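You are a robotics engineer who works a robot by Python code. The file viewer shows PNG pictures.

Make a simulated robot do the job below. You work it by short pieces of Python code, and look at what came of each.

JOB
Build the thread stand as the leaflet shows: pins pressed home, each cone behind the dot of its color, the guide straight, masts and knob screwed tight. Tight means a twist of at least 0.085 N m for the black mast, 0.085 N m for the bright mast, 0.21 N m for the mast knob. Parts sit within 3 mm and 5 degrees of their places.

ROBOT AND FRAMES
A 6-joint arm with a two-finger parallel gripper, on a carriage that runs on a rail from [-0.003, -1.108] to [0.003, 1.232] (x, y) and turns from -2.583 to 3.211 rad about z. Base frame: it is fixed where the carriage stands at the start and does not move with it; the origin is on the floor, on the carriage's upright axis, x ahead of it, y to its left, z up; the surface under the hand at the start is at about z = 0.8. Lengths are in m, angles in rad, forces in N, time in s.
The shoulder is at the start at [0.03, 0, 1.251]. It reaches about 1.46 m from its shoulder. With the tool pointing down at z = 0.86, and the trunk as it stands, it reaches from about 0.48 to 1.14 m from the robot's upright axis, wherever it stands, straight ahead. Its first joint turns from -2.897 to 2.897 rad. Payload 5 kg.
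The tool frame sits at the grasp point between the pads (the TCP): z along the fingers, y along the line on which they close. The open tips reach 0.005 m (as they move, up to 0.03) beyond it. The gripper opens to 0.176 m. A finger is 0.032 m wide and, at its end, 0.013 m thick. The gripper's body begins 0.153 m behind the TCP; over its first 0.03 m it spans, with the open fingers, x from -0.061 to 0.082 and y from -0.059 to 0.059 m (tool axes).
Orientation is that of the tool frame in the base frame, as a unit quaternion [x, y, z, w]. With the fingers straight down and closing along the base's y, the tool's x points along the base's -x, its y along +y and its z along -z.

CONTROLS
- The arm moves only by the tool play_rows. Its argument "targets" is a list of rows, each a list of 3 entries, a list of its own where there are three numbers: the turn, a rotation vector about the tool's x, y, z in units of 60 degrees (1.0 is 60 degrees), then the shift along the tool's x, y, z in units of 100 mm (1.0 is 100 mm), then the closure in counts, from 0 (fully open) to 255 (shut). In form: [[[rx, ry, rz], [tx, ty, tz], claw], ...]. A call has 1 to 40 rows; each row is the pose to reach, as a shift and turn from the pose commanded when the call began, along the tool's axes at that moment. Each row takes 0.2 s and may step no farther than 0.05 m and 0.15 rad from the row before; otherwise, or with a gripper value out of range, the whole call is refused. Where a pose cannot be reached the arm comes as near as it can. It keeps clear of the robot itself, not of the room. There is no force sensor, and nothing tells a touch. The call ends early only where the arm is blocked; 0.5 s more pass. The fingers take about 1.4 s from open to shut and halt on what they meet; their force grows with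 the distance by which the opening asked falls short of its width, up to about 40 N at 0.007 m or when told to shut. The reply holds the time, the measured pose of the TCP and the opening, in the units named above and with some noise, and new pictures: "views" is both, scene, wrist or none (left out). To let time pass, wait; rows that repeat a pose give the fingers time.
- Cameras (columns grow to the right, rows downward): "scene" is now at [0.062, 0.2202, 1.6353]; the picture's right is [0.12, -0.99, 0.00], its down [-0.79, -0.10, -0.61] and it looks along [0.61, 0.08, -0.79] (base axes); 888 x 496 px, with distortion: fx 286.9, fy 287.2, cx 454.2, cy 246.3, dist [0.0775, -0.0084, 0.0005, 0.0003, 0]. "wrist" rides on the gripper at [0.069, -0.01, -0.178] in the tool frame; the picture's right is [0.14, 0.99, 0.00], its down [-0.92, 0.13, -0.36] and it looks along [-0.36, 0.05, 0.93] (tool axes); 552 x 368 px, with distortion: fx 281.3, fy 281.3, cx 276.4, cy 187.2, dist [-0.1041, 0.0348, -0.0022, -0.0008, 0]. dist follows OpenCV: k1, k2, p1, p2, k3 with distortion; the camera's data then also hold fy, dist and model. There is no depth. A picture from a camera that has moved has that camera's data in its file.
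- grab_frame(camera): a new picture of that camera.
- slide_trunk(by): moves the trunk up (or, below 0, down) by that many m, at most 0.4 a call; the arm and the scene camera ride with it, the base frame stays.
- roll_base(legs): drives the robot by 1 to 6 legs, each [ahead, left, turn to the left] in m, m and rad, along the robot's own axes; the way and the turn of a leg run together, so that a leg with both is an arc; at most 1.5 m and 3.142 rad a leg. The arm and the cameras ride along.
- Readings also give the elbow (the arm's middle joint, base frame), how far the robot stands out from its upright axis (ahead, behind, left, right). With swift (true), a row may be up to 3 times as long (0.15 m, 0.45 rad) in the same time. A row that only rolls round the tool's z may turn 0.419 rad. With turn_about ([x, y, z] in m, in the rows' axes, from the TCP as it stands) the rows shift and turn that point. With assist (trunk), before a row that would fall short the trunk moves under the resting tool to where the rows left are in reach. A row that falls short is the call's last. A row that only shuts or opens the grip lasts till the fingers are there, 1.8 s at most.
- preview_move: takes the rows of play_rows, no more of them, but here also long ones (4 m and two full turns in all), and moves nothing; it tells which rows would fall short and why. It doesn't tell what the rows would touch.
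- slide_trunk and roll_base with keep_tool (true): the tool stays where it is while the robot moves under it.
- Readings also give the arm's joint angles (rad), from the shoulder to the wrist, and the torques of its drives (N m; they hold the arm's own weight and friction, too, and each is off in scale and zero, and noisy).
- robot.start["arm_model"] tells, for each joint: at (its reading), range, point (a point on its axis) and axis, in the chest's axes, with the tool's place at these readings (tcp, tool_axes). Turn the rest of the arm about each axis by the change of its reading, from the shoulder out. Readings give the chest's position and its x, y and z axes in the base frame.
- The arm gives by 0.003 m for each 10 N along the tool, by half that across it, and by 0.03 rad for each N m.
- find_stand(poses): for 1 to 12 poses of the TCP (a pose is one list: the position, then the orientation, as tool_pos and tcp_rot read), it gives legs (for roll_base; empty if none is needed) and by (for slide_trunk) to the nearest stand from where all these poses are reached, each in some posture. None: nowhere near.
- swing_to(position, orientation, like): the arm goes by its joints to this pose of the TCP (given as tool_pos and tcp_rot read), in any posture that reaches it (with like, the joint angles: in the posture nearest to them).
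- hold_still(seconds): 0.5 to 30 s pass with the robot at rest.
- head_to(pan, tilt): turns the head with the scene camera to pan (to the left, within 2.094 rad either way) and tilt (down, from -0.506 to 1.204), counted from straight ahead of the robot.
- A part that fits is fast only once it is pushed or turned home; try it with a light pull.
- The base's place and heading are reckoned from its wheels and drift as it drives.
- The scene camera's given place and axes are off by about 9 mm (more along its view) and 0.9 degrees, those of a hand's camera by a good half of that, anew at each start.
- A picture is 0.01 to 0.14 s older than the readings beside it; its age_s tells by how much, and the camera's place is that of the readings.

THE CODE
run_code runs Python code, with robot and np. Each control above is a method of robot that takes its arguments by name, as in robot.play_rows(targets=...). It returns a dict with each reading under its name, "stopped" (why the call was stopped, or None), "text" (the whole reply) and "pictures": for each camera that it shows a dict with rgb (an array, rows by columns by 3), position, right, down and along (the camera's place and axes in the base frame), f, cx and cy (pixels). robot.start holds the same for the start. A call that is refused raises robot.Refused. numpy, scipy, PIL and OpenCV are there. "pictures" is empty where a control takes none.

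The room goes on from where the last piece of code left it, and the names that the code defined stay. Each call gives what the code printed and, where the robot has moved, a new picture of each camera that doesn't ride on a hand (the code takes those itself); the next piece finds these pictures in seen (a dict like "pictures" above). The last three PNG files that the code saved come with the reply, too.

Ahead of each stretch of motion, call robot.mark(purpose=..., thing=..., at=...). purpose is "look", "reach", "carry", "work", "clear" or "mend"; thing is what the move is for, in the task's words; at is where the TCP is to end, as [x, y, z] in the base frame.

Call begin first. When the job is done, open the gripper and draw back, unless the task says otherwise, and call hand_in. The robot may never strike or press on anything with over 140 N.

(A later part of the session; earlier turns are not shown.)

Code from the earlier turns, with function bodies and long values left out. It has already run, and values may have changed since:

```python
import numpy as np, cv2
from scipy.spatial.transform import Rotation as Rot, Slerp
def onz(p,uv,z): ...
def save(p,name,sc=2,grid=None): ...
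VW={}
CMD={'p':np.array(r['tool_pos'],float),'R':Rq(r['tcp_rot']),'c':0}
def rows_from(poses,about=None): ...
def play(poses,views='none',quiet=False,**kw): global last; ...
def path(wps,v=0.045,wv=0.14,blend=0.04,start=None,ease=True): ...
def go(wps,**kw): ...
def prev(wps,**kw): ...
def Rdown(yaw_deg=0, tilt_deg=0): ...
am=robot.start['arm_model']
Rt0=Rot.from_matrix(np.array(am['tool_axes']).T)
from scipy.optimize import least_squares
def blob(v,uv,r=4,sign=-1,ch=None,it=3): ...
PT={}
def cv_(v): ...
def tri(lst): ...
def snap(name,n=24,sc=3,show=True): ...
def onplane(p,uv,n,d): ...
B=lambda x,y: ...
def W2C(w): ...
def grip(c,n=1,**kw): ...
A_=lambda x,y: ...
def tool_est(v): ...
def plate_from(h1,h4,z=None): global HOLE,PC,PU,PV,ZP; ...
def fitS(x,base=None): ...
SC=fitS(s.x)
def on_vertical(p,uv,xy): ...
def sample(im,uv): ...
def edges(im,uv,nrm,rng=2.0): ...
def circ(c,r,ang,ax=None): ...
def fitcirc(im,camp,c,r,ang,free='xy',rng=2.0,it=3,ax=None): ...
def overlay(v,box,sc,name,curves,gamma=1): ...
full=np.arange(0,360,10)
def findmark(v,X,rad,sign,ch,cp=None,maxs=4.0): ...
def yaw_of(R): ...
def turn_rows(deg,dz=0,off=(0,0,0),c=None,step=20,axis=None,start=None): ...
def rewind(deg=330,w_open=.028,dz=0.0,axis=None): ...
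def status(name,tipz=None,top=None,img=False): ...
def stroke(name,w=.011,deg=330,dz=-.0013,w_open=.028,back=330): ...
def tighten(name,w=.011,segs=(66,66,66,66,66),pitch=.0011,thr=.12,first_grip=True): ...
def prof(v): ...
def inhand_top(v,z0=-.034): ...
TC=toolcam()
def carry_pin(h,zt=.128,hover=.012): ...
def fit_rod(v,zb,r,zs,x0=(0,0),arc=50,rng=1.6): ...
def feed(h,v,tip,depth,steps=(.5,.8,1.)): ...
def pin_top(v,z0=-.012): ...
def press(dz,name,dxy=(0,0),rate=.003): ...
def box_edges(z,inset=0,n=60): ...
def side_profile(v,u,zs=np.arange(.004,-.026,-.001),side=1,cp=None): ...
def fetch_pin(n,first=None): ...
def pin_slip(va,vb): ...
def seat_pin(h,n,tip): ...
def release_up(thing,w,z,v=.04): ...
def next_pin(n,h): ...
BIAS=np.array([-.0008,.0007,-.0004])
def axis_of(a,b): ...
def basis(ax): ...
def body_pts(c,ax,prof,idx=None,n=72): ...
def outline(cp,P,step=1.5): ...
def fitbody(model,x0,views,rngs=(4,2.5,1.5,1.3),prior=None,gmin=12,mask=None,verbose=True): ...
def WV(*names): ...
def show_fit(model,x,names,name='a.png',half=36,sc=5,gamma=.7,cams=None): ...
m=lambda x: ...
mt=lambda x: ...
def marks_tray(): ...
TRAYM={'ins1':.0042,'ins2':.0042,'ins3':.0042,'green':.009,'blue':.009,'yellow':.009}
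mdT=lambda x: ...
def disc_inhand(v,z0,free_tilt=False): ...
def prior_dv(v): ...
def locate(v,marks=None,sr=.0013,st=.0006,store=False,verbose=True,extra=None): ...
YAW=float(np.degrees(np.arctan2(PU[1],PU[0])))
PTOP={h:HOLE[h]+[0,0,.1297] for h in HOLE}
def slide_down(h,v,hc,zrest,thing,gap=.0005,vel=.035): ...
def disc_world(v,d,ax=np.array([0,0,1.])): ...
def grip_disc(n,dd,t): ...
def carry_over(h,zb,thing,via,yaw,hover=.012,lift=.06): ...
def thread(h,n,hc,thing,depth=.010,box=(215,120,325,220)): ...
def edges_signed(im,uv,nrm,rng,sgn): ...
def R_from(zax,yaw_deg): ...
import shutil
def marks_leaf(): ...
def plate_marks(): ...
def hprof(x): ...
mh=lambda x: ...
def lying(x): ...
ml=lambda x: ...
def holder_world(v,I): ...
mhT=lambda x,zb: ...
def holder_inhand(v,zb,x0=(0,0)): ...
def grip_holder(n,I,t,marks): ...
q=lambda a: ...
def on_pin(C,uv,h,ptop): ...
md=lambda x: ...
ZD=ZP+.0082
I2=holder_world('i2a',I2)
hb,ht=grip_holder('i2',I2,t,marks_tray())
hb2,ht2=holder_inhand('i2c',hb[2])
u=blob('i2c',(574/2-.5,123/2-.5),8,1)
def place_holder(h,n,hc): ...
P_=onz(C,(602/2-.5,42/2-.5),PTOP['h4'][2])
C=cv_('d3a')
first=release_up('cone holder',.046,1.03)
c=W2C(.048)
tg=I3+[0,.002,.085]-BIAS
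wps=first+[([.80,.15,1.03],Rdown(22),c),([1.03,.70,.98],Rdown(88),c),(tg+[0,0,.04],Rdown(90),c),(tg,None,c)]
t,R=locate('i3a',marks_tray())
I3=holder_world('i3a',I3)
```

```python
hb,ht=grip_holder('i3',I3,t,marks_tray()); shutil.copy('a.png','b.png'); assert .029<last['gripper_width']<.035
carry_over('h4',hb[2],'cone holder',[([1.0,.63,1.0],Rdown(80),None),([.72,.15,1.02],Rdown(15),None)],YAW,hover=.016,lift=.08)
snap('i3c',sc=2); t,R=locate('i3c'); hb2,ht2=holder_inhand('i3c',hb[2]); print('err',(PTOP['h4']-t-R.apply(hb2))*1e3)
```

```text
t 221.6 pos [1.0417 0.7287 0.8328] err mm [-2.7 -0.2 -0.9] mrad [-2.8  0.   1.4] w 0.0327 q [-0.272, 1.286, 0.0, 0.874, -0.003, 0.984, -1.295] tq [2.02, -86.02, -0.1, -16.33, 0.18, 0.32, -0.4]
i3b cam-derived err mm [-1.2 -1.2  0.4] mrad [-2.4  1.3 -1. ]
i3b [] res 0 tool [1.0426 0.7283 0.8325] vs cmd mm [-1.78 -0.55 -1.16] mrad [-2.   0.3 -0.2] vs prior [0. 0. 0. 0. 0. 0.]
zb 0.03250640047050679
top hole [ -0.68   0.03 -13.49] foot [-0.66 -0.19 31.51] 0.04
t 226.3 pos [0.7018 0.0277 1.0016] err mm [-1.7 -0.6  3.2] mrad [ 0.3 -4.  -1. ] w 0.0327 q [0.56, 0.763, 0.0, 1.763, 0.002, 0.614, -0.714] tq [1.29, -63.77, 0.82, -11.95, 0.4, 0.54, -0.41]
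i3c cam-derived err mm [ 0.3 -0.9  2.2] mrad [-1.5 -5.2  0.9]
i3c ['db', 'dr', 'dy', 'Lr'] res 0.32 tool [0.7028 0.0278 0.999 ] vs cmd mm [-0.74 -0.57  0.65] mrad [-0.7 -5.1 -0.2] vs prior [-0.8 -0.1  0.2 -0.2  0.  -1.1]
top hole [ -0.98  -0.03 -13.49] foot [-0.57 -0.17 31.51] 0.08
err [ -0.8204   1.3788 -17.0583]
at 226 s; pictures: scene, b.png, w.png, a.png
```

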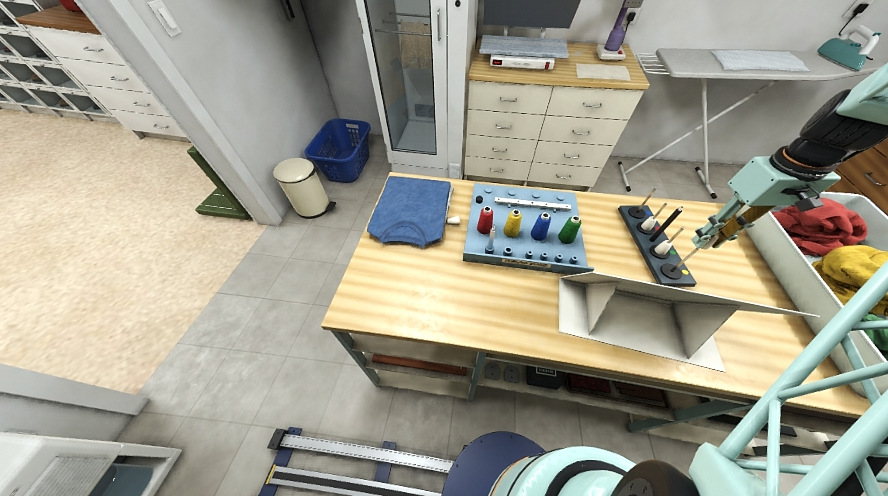

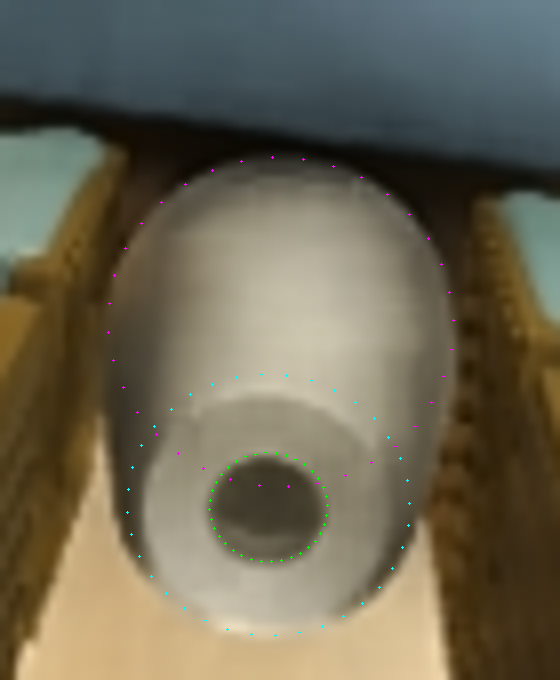

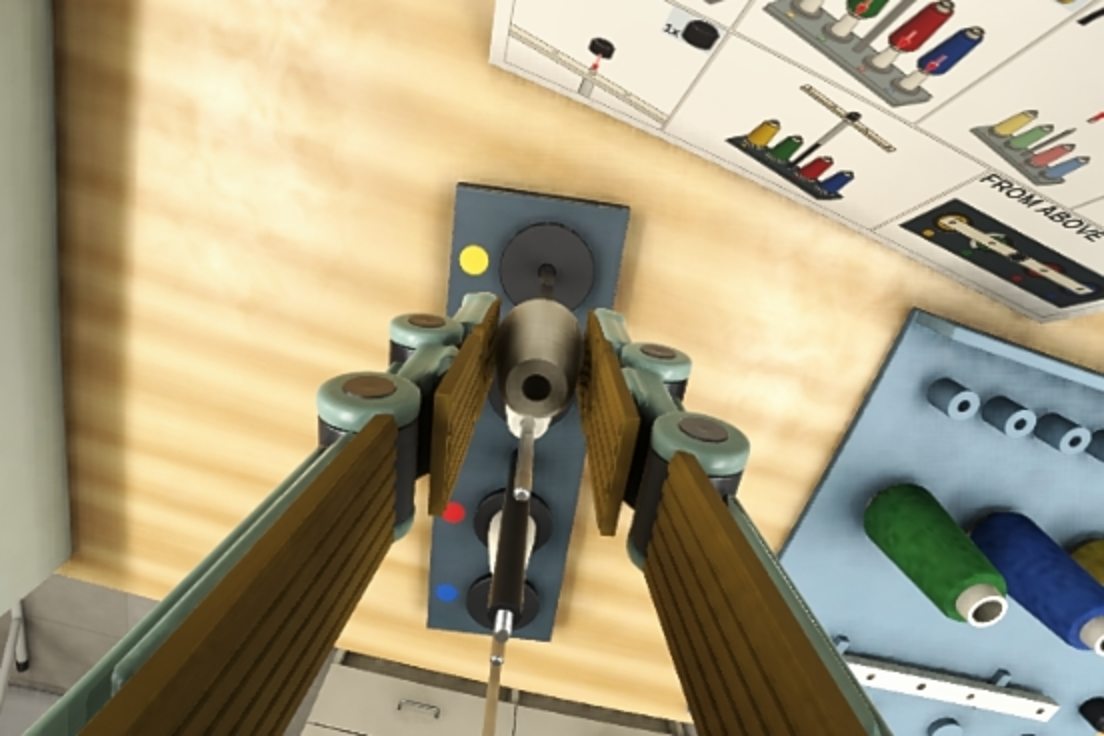

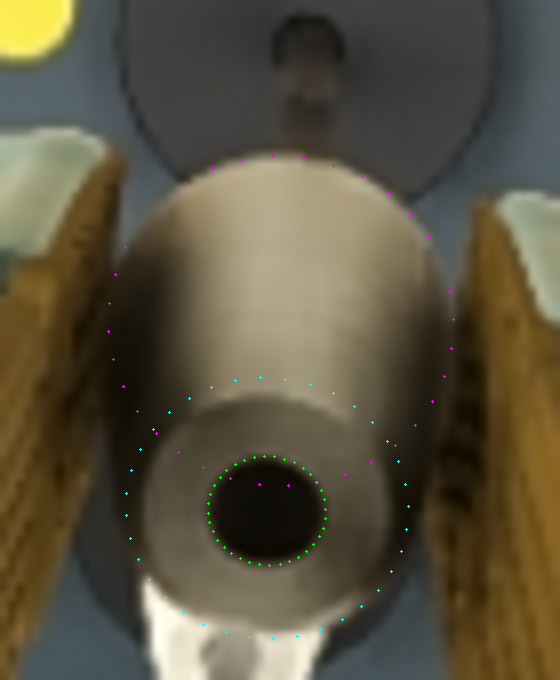

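```python
place_holder('h4','i3',np.array([-.0006,-.0002,hb[2]]))
locate('i3a',{},extra=[(PT['g5'],np.array((1204,8))/3-.5,.7)])
sv=[(VW['S2']['rgb'],SC)]
x4=fitbody(ml,[.8360,.7440,.8160,np.radians(92)/10,-.007],WV('i3a','i3b')+sv,rngs=(3,2,1.3,1.2),gmin=8,prior=lambda x:np.array([(x[2]-.816)/.0002]))
show_fit(ml,x4,['i3a','i3b','d4a'],'c.png',sc=6,half=40,gamma=1.5)
b4,a4=lying(x4); print(b4,a4,b4+a4*.046)
for v in('i3a','i3b','d4a'): print(v,fitcirc(VW[v]['rgb'],cv_(v),b4,.006,full,'xy',ax=a4))
```

```text
t 227.6 pos [0.7022 0.0295 0.9696] err mm [-0.5 -0.2  0.3] mrad [ 0.2 -2.   1. ] w 0.0327 q [0.557, 0.796, 0.0, 1.773, 0.002, 0.571, -0.712] tq [1.2, -66.76, 1.58, -10.69, 0.36, 0.19, -0.47]
i3d cam-derived err mm [ 0.2 -0.9  0. ] mrad [-2.3 -3.8  1.4]
i3d ['db', 'dr', 'dy', 'Lr'] res 0.19 tool [0.7025 0.0299 0.9685] vs cmd mm [-0.21  0.16 -0.8 ] mrad [-0.5 -4.   1.1] vs prior [-0.1 -0.8  0.3 -0.2  0.6 -0. ]
on pin [-0.4916 -0.7474 13.4529]
t 229.1 pos [0.7043 0.0285 0.8633] err mm [0.3 0.2 2.1] mrad [ 0.3 -4.   1. ] w 0.0327 q [0.559, 0.932, 0.0, 1.768, 0.002, 0.438, -0.712] tq [1.22, -68.99, 1.22, -9.27, 0.32, 0.49, -0.32]
i3e cam-derived err mm [ 0.3 -0.5 -0.2] mrad [-0.1 -5.7  0.2]
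i3e ['dr'] res 0.04 tool [0.7041 0.029  0.8609] vs cmd mm [ 0.15  0.67 -0.38] mrad [ 0.9 -4.8  0.7] vs prior [ 0.1  0.4  0.5 -0.3  0.7 -0.4]
foot vs seat [0.3818 0.5545 0.418 ]
i3a [] res 0.06 tool [1.0459 0.7324 0.884 ] vs cmd mm [-0.64  0.2  -1.37] mrad [-4.6 -0.3 -0.3] vs prior [ 0.  -0.  -0.   0.   0.1 -0. ]
fit [ 0.8392  0.7425  0.8184  0.1744 -0.0125] med res 0.37 n 347
[0.8392 0.7425 0.8184] [-0.171   0.9773 -0.1252] [0.8313 0.7874 0.8126]
i3a (array([0.8394, 0.7432, 0.8184]), 0.006, 0.11322128922076027)
i3b (array([0.8387, 0.7431, 0.8184]), 0.006, 0.16198518245841997)
d4a (array([0.8386, 0.7425, 0.8184]), 0.006, 0.11365541772982964)
at 229 s; pictures: scene, b.png, t.png, c.png
```

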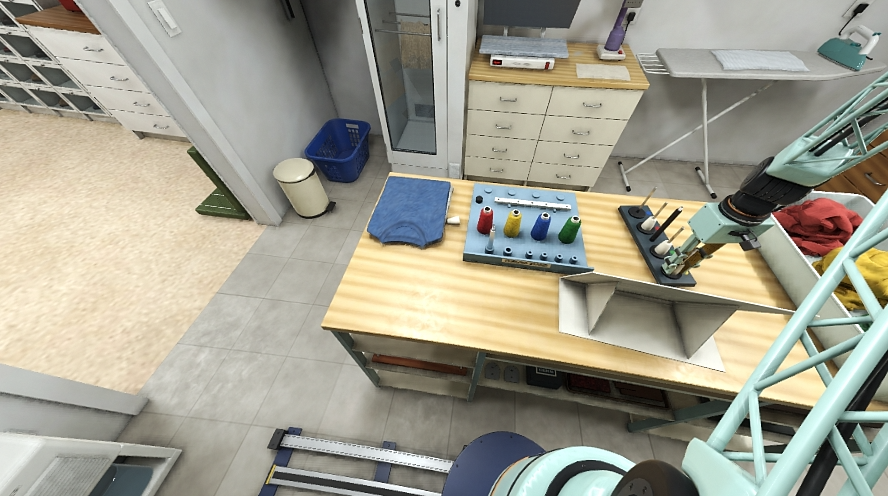

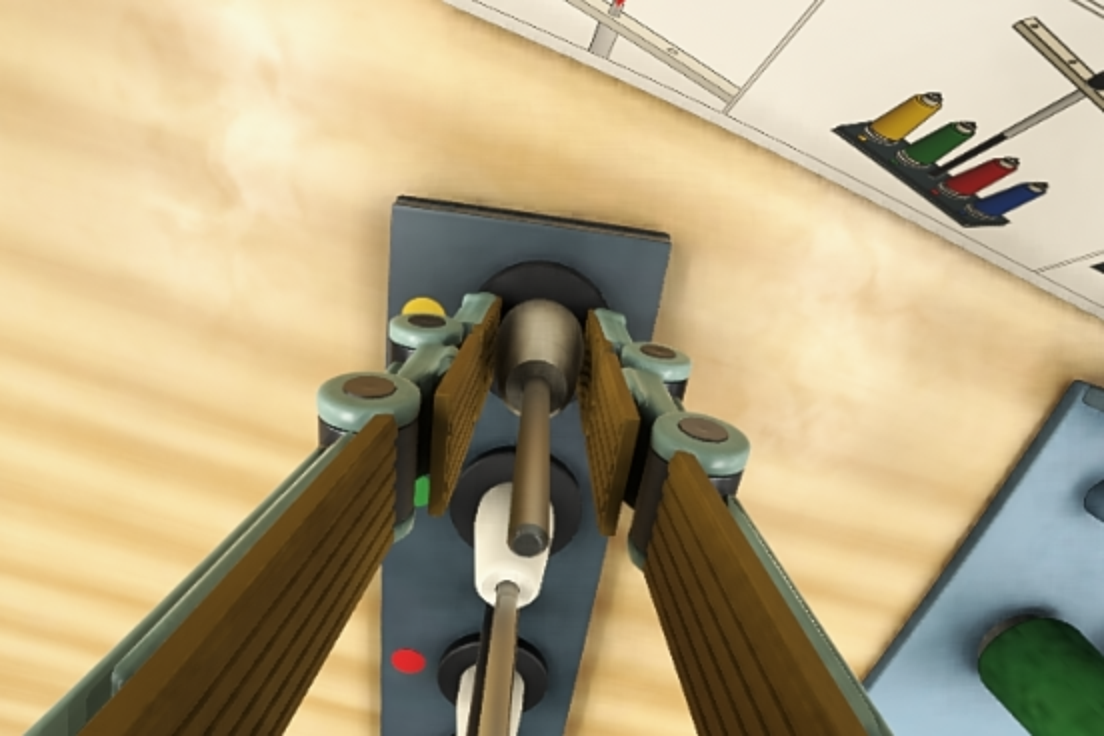

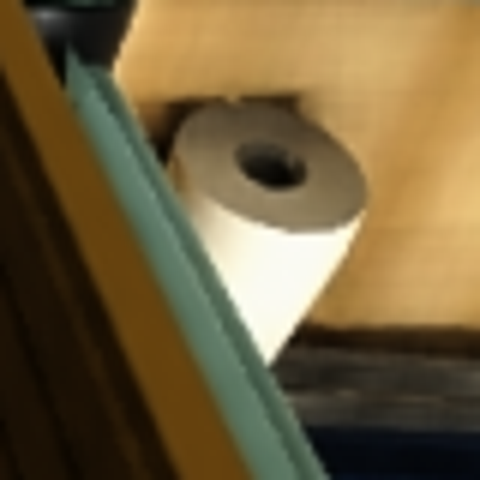

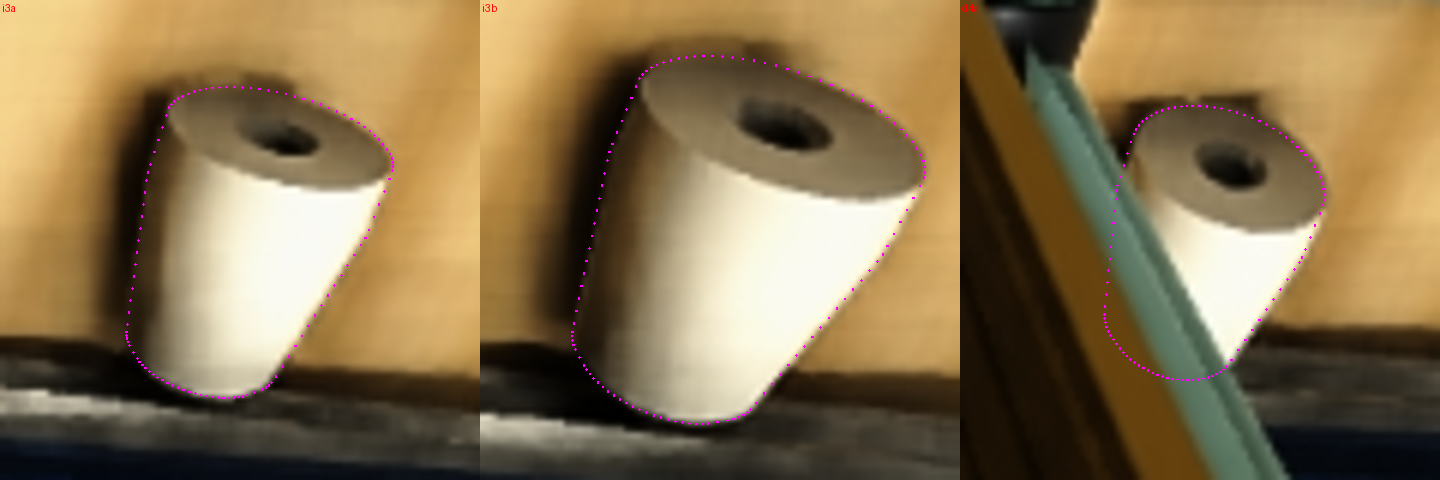

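```python
q=lambda a:np.array(a)/3-.5
print('blue shirt corner',tri([('i3a',q((815,727))),('d4a',q((752,927))),('bk0',q((168,792)))]),'grey',tri([('i3a',q((1610,747))),('d4a',q((1478,915))),('bk0',q((722,815)))]))
print('shirt edge at holder',onz(cv_('i3a'),q((1500,722)),.80),onz(cv_('i3a'),q((1420,772)),.825))
for v,a in(('i1c',(525,489)),('i2c',(500,662)),('i3c',(497,660))):
    u=blob(v,np.array(a)/2-.5,4,1); print(v,(onz(cv_(v),np.array(a)/2-.5,ZP+.1285)-HOLE['h1'])@np.c_[PU,PV]*1e3)
def frame(zax,xax):
    z=np.array(zax,float); z/=np.linalg.norm(z); x=np.array(xax,float); x-=z*(x@z); x/=np.linalg.norm(x); return Rot.from_matrix(np.c_[x,np.cross(z,x),z])
ah=np.r_[a4[:2],0]; ah/=np.linalg.norm(ah); th=np.radians(50)
u4=-ah*np.sin(th)+np.array([0,0,-1.])*np.cos(th); R4=frame(u4,[0,0,1.])
G4=b4+a4*.007; T4=G4-R4.apply([-.002,0,.024]); print(T4,R4.as_matrix(),R4.inv().apply(a4))
aT=R4.inv().apply(a4); bT=R4.inv().apply(b4-T4); print(aT,bT)
def upright(aT,side):
    """tool orientation that stands the held axis aT upright, the hand lying on the given side"""
    zt=np.array([0,0,1.]); h_=zt-aT*(zt@aT); h_/=np.linalg.norm(h_)
    A=np.c_[aT,h_,np.cross(aT,h_)]; up=np.array([0,0,1.]); s_=-np.array(side,float)
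    return Rot.from_matrix(np.c_[up,s_,np.cross(up,s_)]@A.T)
R5=upright(aT,PV); T5=PTOP['h1']+[0,0,.016]-R5.apply(bT); print(T5,R5.as_matrix())
pre=T4-u4*.06
wps=[(np.r_[CMD['p'][:2],1.0],None,None),([.72,.2,1.03],Rdown(30,8),None),(pre-u4*.08+[0,-.06,.06],R4,None),(pre,None,None)]
ps=path(wps,blend=.06); print(len(ps),robot.preview_move(targets=rows_from(ps))['text'])
print(robot.find_stand(poses=[list(map(float,np.r_[T,R_.as_quat()])) for T,R_ in((T4,R4),(T5,R5),(T5-[0,0,.13],R5))])['text'])
```

```text
blue shirt corner [1.034  0.8104 0.8303] grey [0.7302 0.7989 0.8024]
shirt edge at holder [0.7785 0.7949 0.8   ] [0.8256 0.8051 0.825 ]
i1c [-2.0545  0.9102]
i2c [-2.4541  0.4544]
i3c [-78.5402  -0.3687]
[0.835  0.7662 0.8345] [[ 0.1108 -0.985   0.132 ]
 [-0.6332 -0.1724 -0.7546]
 [ 0.766   0.     -0.6428]] [-0.7336 -0.     -0.6796]
[-0.7336 -0.     -0.6796] [0.0031 0.     0.0288]
[0.9683 0.0888 0.9873] [[-0.105   0.988   0.1133]
 [ 0.6714  0.1545 -0.7248]
 [-0.7336  0.     -0.6796]]
24 every row is in reach
legs: []
by: -0.1
at 229 s; pictures: scene
```

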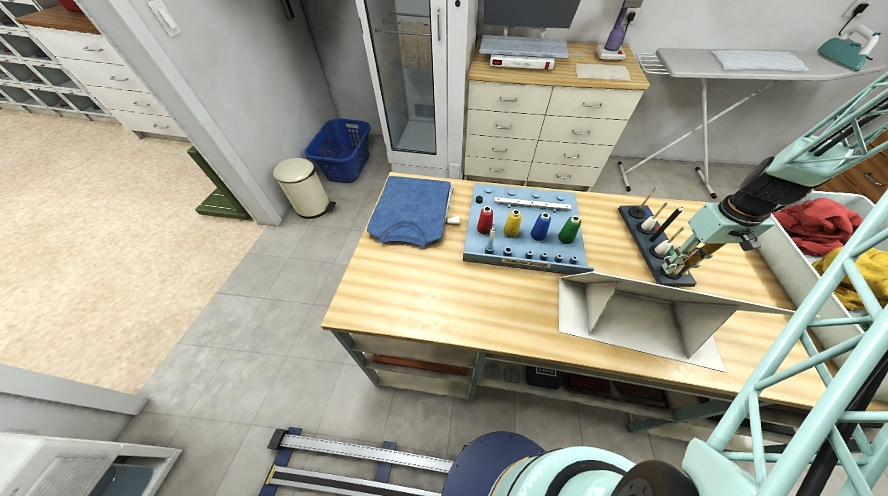

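```python
Rmid=R4*Rot.from_euler('z',90,degrees=True)
seq=[(np.r_[CMD['p'][:2],1.0],CMD['R'],0),(pre,R4,0),(T4,R4,0),(T4+[0,0,.15],R4,0),(np.array([.92,.4,1.03]),Rmid,0),(T5,R5,0),(T5-[0,0,.13],R5,0),(T5-[0,0,.13]-R5.apply([0,0,.08]),R5,0)]
print(robot.preview_move(targets=rows_from(seq))['text'])
for T,R_ in((T4,R4),(T5,R5),(T5-[0,0,.13],R5)): print(robot.find_stand(poses=[list(map(float,np.r_[T,R_.as_quat()]))])['text'])
```

```text
every row is in reach
legs: [[0.0012, 0.1441, 0.0]]
by: 0.0
legs: []
by: 0.0
legs: []
by: -0.1
at 229 s; pictures: scene
```

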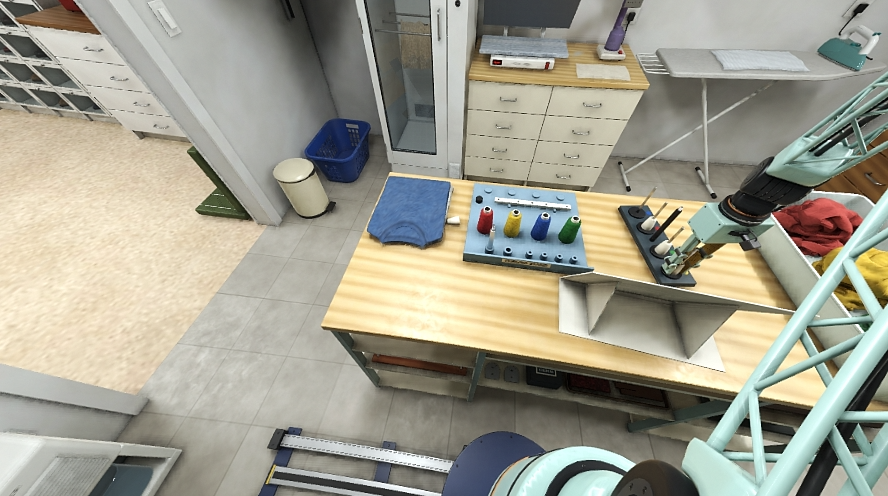

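```python
first=release_up('cone holder',.046,1.01); c=W2C(.050)
pre=T4-u4*.055-BIAS
robot.mark(purpose='reach',thing='cone holder',at=list(map(float,pre)))
wps=first+[([.72,.2,1.03],Rdown(28,8),c),([.80,.66,1.03],Slerp([0,1],Rot.concatenate([Rdown(28,8),R4]))([.72])[0],c),(pre-u4*.06,R4,c),(pre,None,c)]
prev(wps,blend=.06); go(wps,blend=.06)
snap('i4a',sc=3); print(last['text'])
```

```text
25 every row is in reach
t 235.5 pos [0.8274 0.8074 0.8704] err mm [-1.2  0.4  0.2] mrad [-5.3 -4.6  2.1] w 0.0495 q [-0.682, 1.253, 0.0, 1.18, -0.764, 1.326, -0.621] tq [2.71, -80.71, 1.28, -12.84, -1.37, 2.26, -0.43]
i4a cam-derived err mm [-1.3  0.9 -0.8] mrad [-3.9 -3.9  2.1]
clock: 235.5
tool_pos: [0.8274, 0.8074, 0.8704]
tcp_rot: [0.693, -0.582, 0.327, 0.272]
gripper_width: 0.0495
joint angles: [-0.682, 1.253, 0.0, 1.18, -0.764, 1.326, -0.621]
joint torques: [2.71, -80.71, 1.28, -12.84, -1.37, 2.26, -0.43]
elbow: [0.5197, 0.8432, 1.4106]
joints allow a turn about the tool's z of: [3.491, -2.269]
trunk travel left (down, up): [-0.218, 0.132]
robot x, y, heading: [-0.0012, 0.4461, 0.009]
stands out: [0.879, 0.247, 1.019, 1.783]
chest position: [0.0011, 0.4447, 1.2517]
chest axes: [[1.0, 0.0039, 0.0], [-0.0039, 1.0, -0.0001], [0.0, 0.0001, 1.0]]
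head pan, tilt: [0.124, 0.913]
at 235 s; pictures: scene, w.png
```

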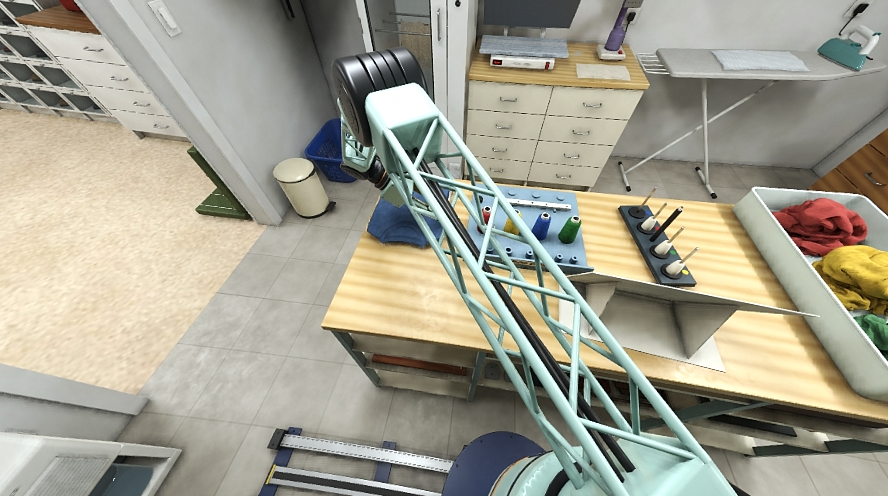

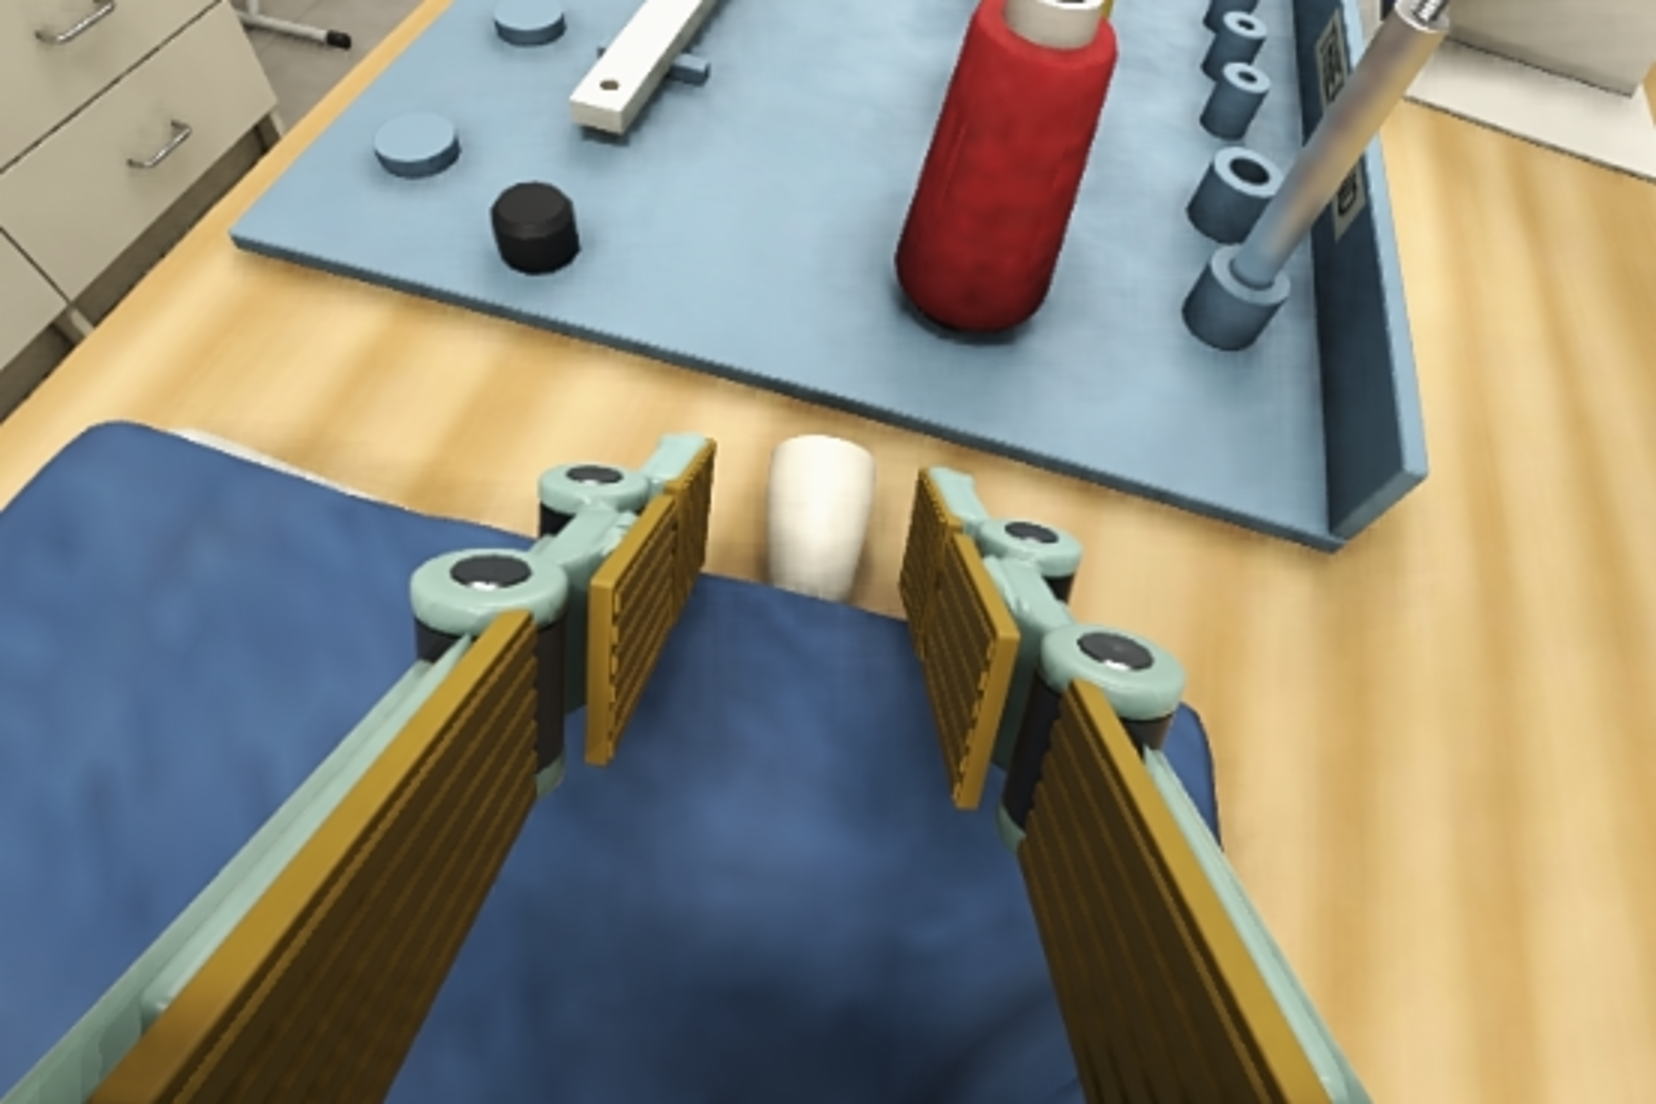

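```python
q=lambda a:np.array(a)/3-.5
t,R=locate('i4a',marks_tray(),extra=[(PT['g5'],blob('i4a',q((610,85)),5),.4),(PT['bk_so']*[1,1,0]+[0,0,.8278],q((1247,169)),1.),(PT['s1'],q((1244,76)),1.),(PT['s2'],q((1243,22)),1.)])
msk=lambda vi,uv:(uv[:,1]<190) if vi==0 else np.ones(len(uv),bool)
x5=fitbody(ml,x4,WV('i4a','i3a','i3b'),rngs=(2.5,1.5,1.3,1.2),gmin=8,mask=msk)
show_fit(ml,x5,['i4a','i3a','i3b'],'c.png',sc=6,half=40,gamma=1.5)
b4,a4=lying(x5); print(b4,a4); print(R.inv().apply(b4-t),R.inv().apply(a4))
x6=fitbody(lambda x:ml([x[0],x[1],x5[2],x[2],x5[4]]),[x5[0],x5[1],x5[3]],WV('i4a'),rngs=(2,1.3,1.2),gmin=8,mask=msk)
```

```text
i4a ['g5'] res 4.06 tool [0.8277 0.8076 0.8689] vs cmd mm [-0.9   0.61 -1.27] mrad [-3.2 -7.3  0.9] vs prior [ 0.8 -2.7 -0.9  0.2 -0.2 -0.1]
fit [ 0.8355  0.7435  0.8147  0.1708 -0.0085] med res 0.52 n 341
[0.8355 0.7435 0.8147] [-0.1364  0.987  -0.0846]
[-0.0005  0.0038  0.0842] [-0.7019 -0.0361 -0.7113]
fit [0.8374 0.7442 0.1797] med res 0.35 n 85
at 235 s; pictures: t.png, c.png
```

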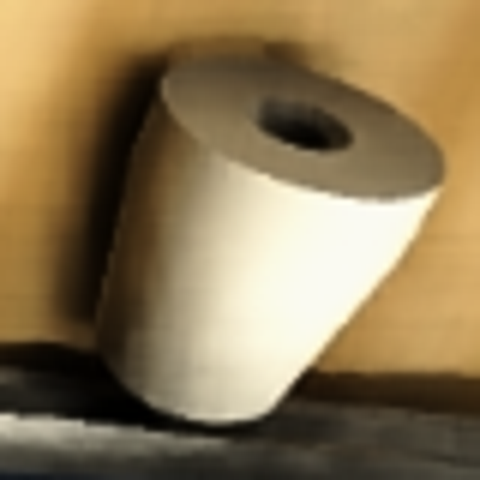

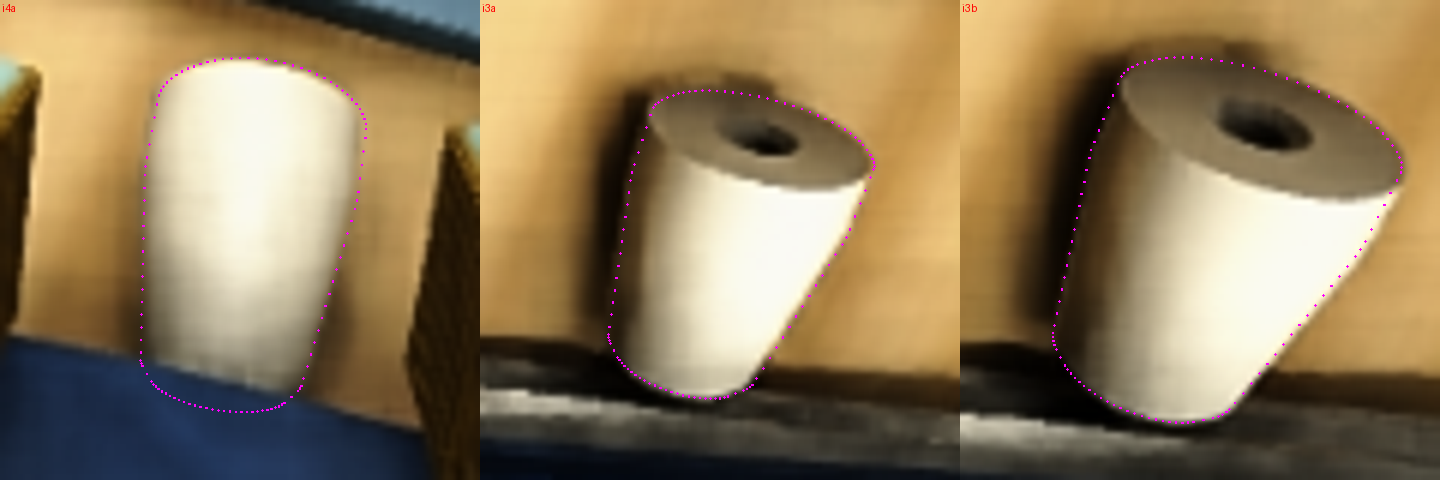

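```python
C=cv_('i4a')
for n,a in(('bk_so',(1247,169)),('s1',(1244,76)),('s2',(1243,22))): print(n,PT[n],on_vertical(C,q(a),PT[n][:2]))
cT=onz(cv_('i3a'),q((722,373)),.8085); print(cT)
t,R=locate('i4a',{},extra=[(PT['g5'],blob('i4a',q((610,85)),5),.4),(cT,q((230,233)),1.),(PT['lip'],q((1418,474)),1.)])
def hprof2(x): # r_foot, r_max, z_max, r_top, height
    return [(x[3]-.0015,x[4]),(x[3],x[4]-.002),(x[1],x[2]),(x[0],0)]
vs=['bk6','p4a','d1a','d1b','i1a']
mh2=lambda x:body_pts(np.r_[x[:2],x[2]],np.array([0,0,1.]),hprof2(x[3:]))
xx=fitbody(mh2,[1.0295,.2212,.7995,.016,.0164,.013,.0118,.0465],WV(*vs),gmin=6,rngs=(1.3,1.2,1.2,1.2))
ml2=lambda x:body_pts(*lying(x),hprof2(x[5:]))
x7=fitbody(ml2,list(x5)+list(xx[3:]),WV('i4a','i3a','i3b'),rngs=(1.5,1.3,1.2),gmin=8,mask=msk,prior=lambda x:(x[5:]-xx[3:])/np.array([.0002,.00005,.001,.0002,.0002]))
show_fit(ml2,x7,['i4a','i3a','i3b'],'c.png',sc=6,half=40,gamma=1.5)
b4,a4=lying(x7); print(b4,a4,np.degrees(np.arcsin(a4[2]))); print(R.inv().apply(b4-t),R.inv().apply(a4))
```

```text
bk_so [0.7069 0.5559 0.8286] [0.7083 0.5555 0.8328]
s1 [0.7068 0.4799 0.8271] [0.7082 0.4795 0.8317]
s2 [0.7066 0.4301 0.8273] [0.7086 0.4297 0.8327]
[1.0764 0.7081 0.8085]
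i4a [] res 1.83 tool [0.8276 0.8075 0.8696] vs cmd mm [-0.98  0.48 -0.62] mrad [-4.2 -4.9  1.7] vs prior [-0.2 -0.3  0.   0.1 -0.3  0.6]
fit [1.0299 0.2214 0.7993 0.0163 0.0165 0.0122 0.012  0.0455] med res 0.21 n 530
fit [ 0.837   0.7441  0.8162  0.1777 -0.015   0.0161  0.0165  0.0095  0.012   0.0466] med res 0.35 n 346
[0.837  0.7441 0.8162] [-0.2021  0.9679 -0.1496] -8.602780454186455
[-0.0002  0.002   0.0834] [-0.7464  0.0311 -0.6647]
at 235 s; pictures: t.png, c.png
```

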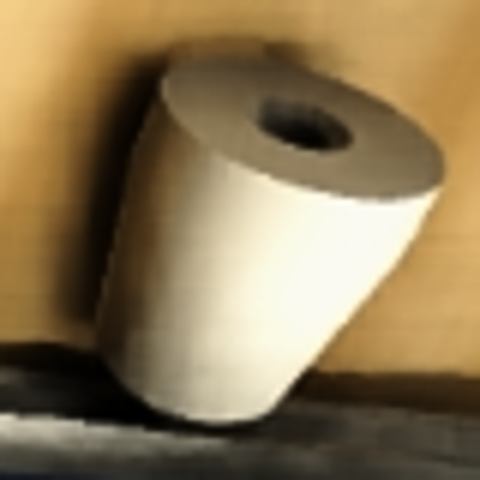

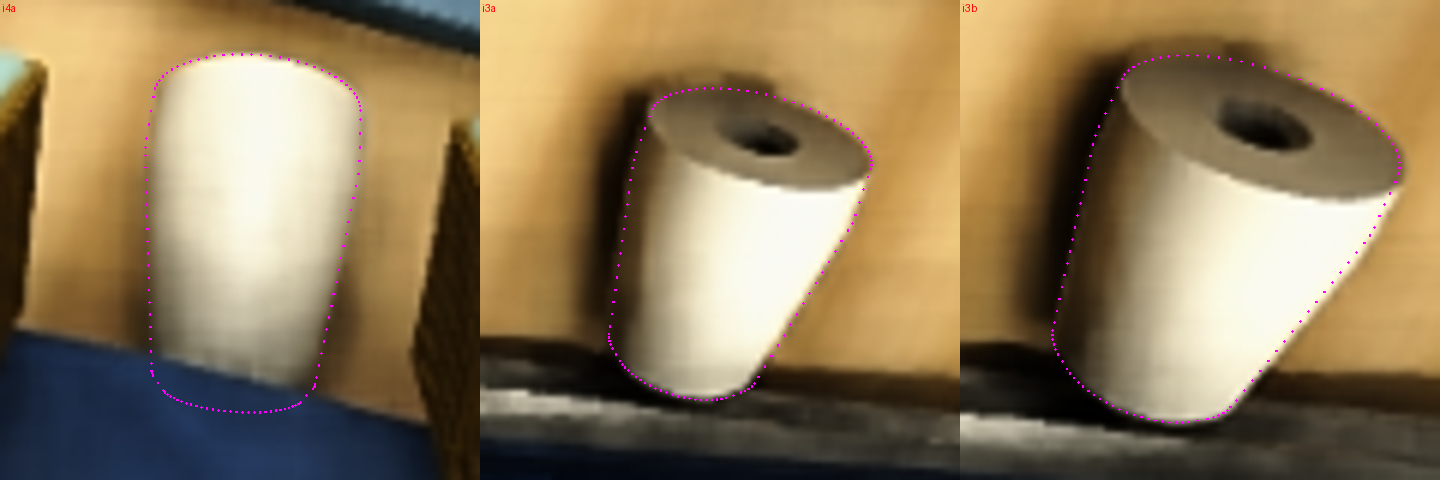

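```python
HP=hprof2([.0162,.0164,.0118,.0119,.0462])
bnow=R.inv().apply(b4-t); R_=CMD['R']; g=CMD['p']+R_.apply(bnow-np.array([.0022,0,.029]))
robot.mark(purpose='reach',thing='cone holder',at=list(map(float,g)))
mid=CMD['p']+(g-CMD['p'])*.6+[0,0,.002]
ps=path([(mid,None,W2C(.046)),(g,None,W2C(.044))],v=.018); play(ps+[(g,R_,W2C(.026))])
snap('i4b',sc=2); t,R=locate('i4b',marks_tray())
def mT(x):
    ax=np.array([-np.sin(x[3]*10),x[4]*10,-np.cos(x[3]*10)]); return np.array(x[:3]),ax/np.linalg.norm(ax)
mlT=lambda x:body_pts(*mT(x),HP)
b0=R.inv().apply(b4-t); print(b0)
xh=fitbody(mlT,list(b0*[1,0,1])+[np.radians(47.9)/10,0],[(VW['i4b']['rgb'],TC)],rngs=(2.5,1.5,1.2),gmin=8,prior=lambda x:np.array([(x[2]-b0[2])/.0004,(x[3]-np.radians(47.9)/10)/.0005]))
show_fit(mlT,xh,['i4b'],'c.png',sc=9,half=46,gamma=1,cams=[TC])
```

```text
t 237.4 pos [0.8319 0.7665 0.8336] err mm [-1.7 -0.6  0.2] mrad [-4.4 -0.7  0.4] w 0.0305 q [-0.646, 1.274, 0.0, 1.23, -0.798, 1.26, -0.59] tq [2.57, -79.9, 1.65, -10.71, -1.14, 2.33, -0.12]
i4b cam-derived err mm [-1.6 -0.3 -1.6] mrad [ 0.  -0.2 -1. ]
i4b ['g5'] res 0.11 tool [0.8326 0.7669 0.8322] vs cmd mm [-0.99 -0.25 -1.28] mrad [-1.8 -1.  -0.3] vs prior [-0.3 -0.2  0.4  0.5  0.   0.4]
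[ 0.0026 -0.0005  0.028 ]
fit [ 0.0001 -0.0003  0.033   0.0836  0.0029] med res 0.37 n 152
at 237 s; pictures: scene, w.png, t.png, c.png
```

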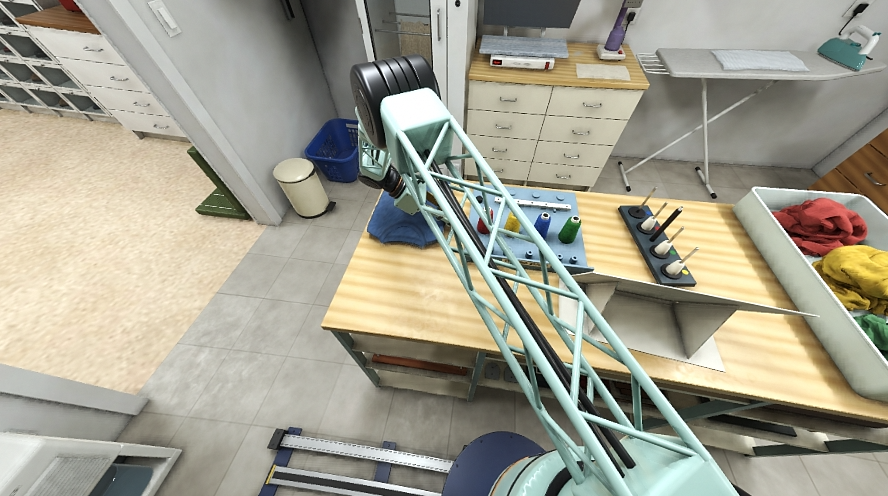

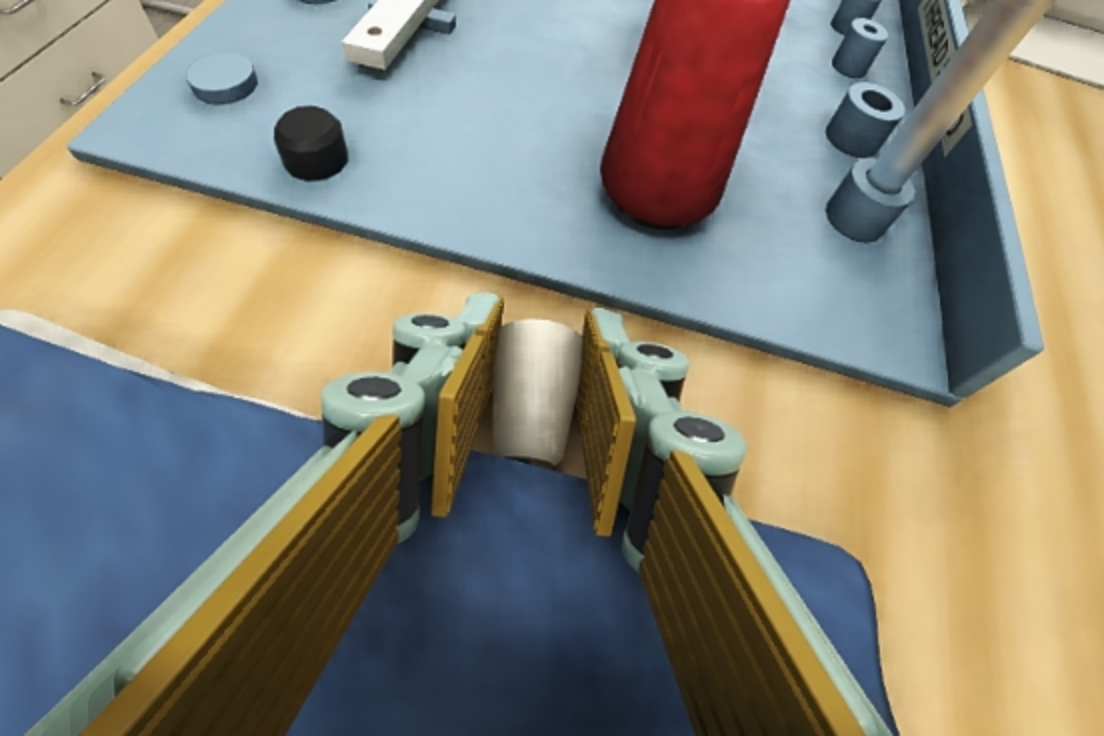

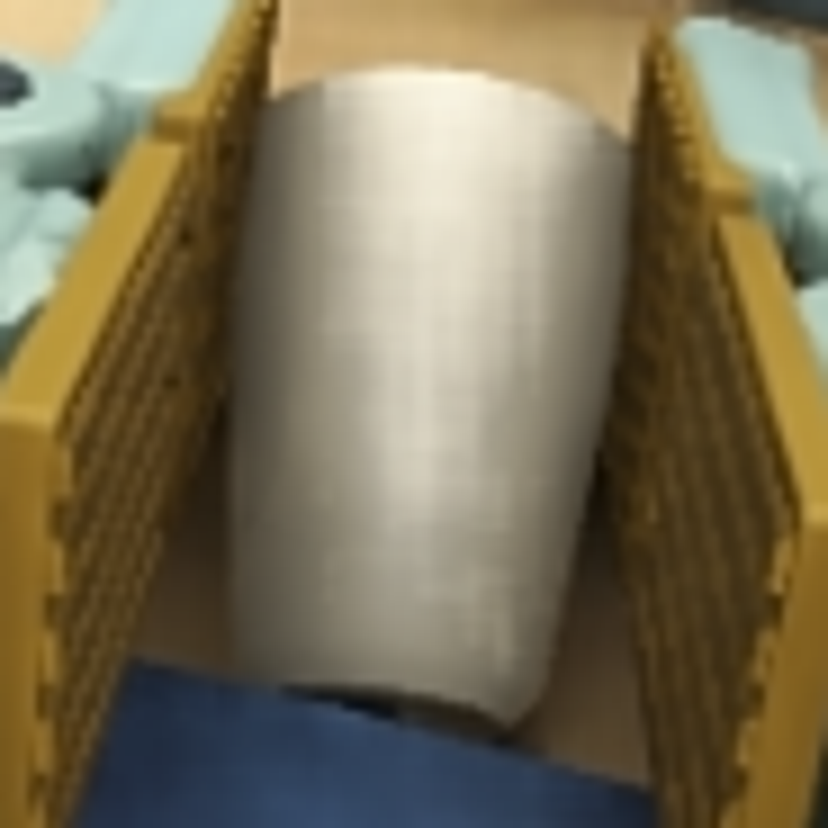

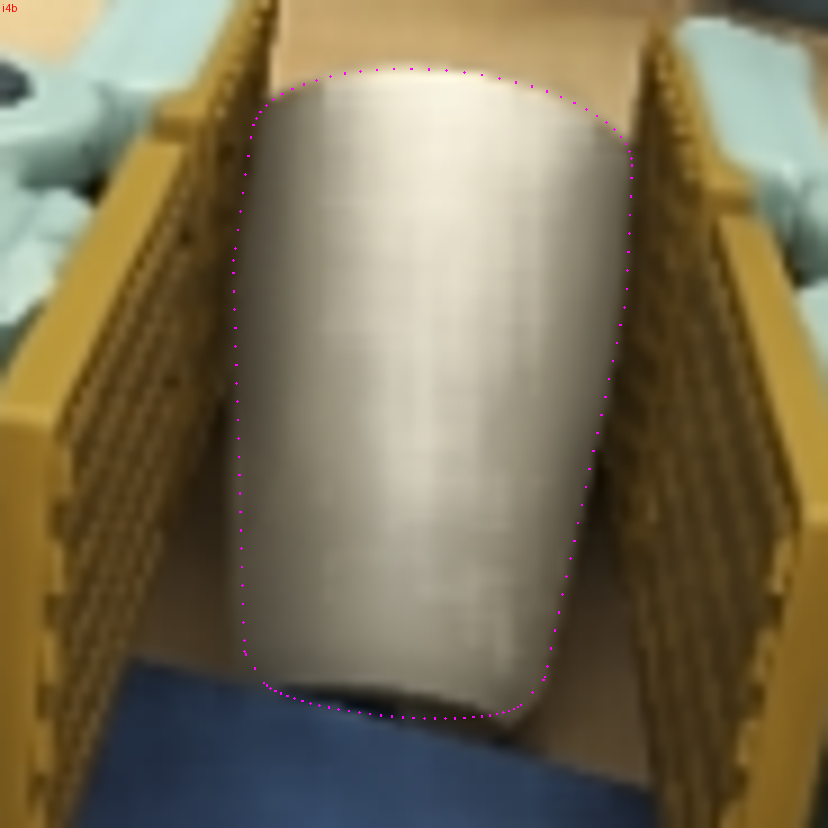

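```python
def fk(qv):
    T=np.eye(4)
    for i in(0,1,3,4,5,6):
        R_=Rot.from_rotvec(np.array(am['axis'][i])/np.linalg.norm(am['axis'][i])*(qv[i]-am['at'][i])).as_matrix(); pt=np.array(am['point'][i])
        M=np.eye(4); M[:3,:3]=R_; M[:3,3]=pt-R_@pt; T=T@M
    return T[:3,:3]@np.array(am['tcp'])+T[:3,3]+np.array(last['chest position']),Rot.from_matrix(T[:3,:3])*Rt0
def ik(p,R,q0):
    idx=[0,1,3,4,5,6]
    def f(x):
        qv=np.zeros(7); qv[idx]=x; a,b=fk(qv); return np.r_[a-p,(b*R.inv()).as_rotvec()*.3]
    x=least_squares(f,np.array(q0)[idx]).x; qv=np.zeros(7); qv[idx]=x; return qv
bT=np.array([.0026,-.0003,.028]); pit=np.radians(47.9); aT=np.array([-np.sin(pit),0,-np.cos(pit)])
PTOP['h1']=HOLE['h1']-.0018*PU+.0007*PV+[0,0,.1297]
R5=upright(aT,PV); T5=PTOP['h1']+[0,0,.02]-R5.apply(bT)-BIAS
q0=np.array(last['joint angles']); print(ik(T5,R5,q0+[0,0,0,0,0,0,2.5]),ik(T5,R5,q0-[0,0,0,0,0,0,2.5]))
g=CMD['p'].copy(); Rr=lambda d:CMD['R']*Rot.from_euler('z',d,degrees=True)
sg=1
wps=[(g+[0,.004,.06],None,None),(g+[0,-.02,.19],Rr(10*sg),None),([.90,.45,1.04],Rr(95*sg),None),(T5+[-.004,.03,.025],R5,None),(T5,None,None)]
ps=path(wps,blend=.06); qq=q0.copy(); Q=[]
for p_,R_,_ in ps: qq=ik(p_,R_,qq); Q.append(qq)
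Q=np.array(Q); print(len(ps),Q.min(0),Q.max(0)); print(robot.preview_move(targets=rows_from(ps))['text'])
```

```text
[ 0.1239  1.0193  0.      1.4496 -1.2241  0.861   2.2313] [ 0.1239  1.0193  0.      1.4496 -1.2241  0.861  -4.0519]
28 [-0.649   0.9291  0.      1.242  -1.2241  0.861  -0.614 ] [ 0.1239  1.2447  0.      1.5813 -0.7865  1.3193  2.2313]
would fall short: row 27, 28 (row 27: joint 6 at its end (1 is at the shoulder); short by 0.006 m and 0.995 rad; another posture of the arm reaches the last pose; with assist the robot looks for a place from which the rows are in reach)
at 237 s; pictures: scene
```

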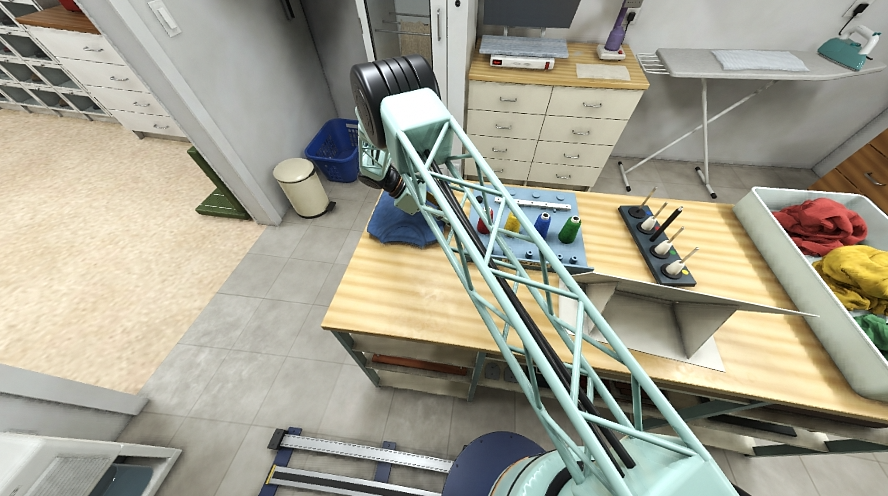

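```python
def rows_from(poses,about=None):
    P0,R0=CMD['p'],CMD['R']; rows=[]; pv=np.zeros(3)
    for p,R,c in poses:
        rv=(R0.inv()*R).as_rotvec(); n=np.linalg.norm(rv)
        if n>1e-6:
            alt=rv*(1-2*np.pi/n)
            if np.linalg.norm(alt-pv)<np.linalg.norm(rv-pv): rv=alt
        pv=rv; t=R0.inv().apply(p-P0)/0.1
        rows.append([[float(x) for x in rv/(np.pi/3)],[float(x) for x in t],float(c)])
    return rows
txt=robot.preview_move(targets=rows_from(ps))['text']; print(txt)
if txt.startswith('every row'):
    robot.mark(purpose='carry',thing='cone holder',at=list(map(float,T5)))
    play(ps); snap('i4c',sc=3)
```

```text
every row is in reach
t 243.6 pos [0.967  0.088  0.9906] err mm [-0.5 -0.6  0.1] mrad [-1.1 -0.8  0.1] w 0.0305 q [0.127, 1.019, 0.0, 1.45, -1.227, 0.862, 2.236] tq [1.2, -76.32, 1.44, -13.38, -1.26, 1.82, -0.37]
i4c cam-derived err mm [ 0.4 -1.  -1.1] mrad [-3.6 -1.6 -0.7]
at 244 s; pictures: scene, w.png
```

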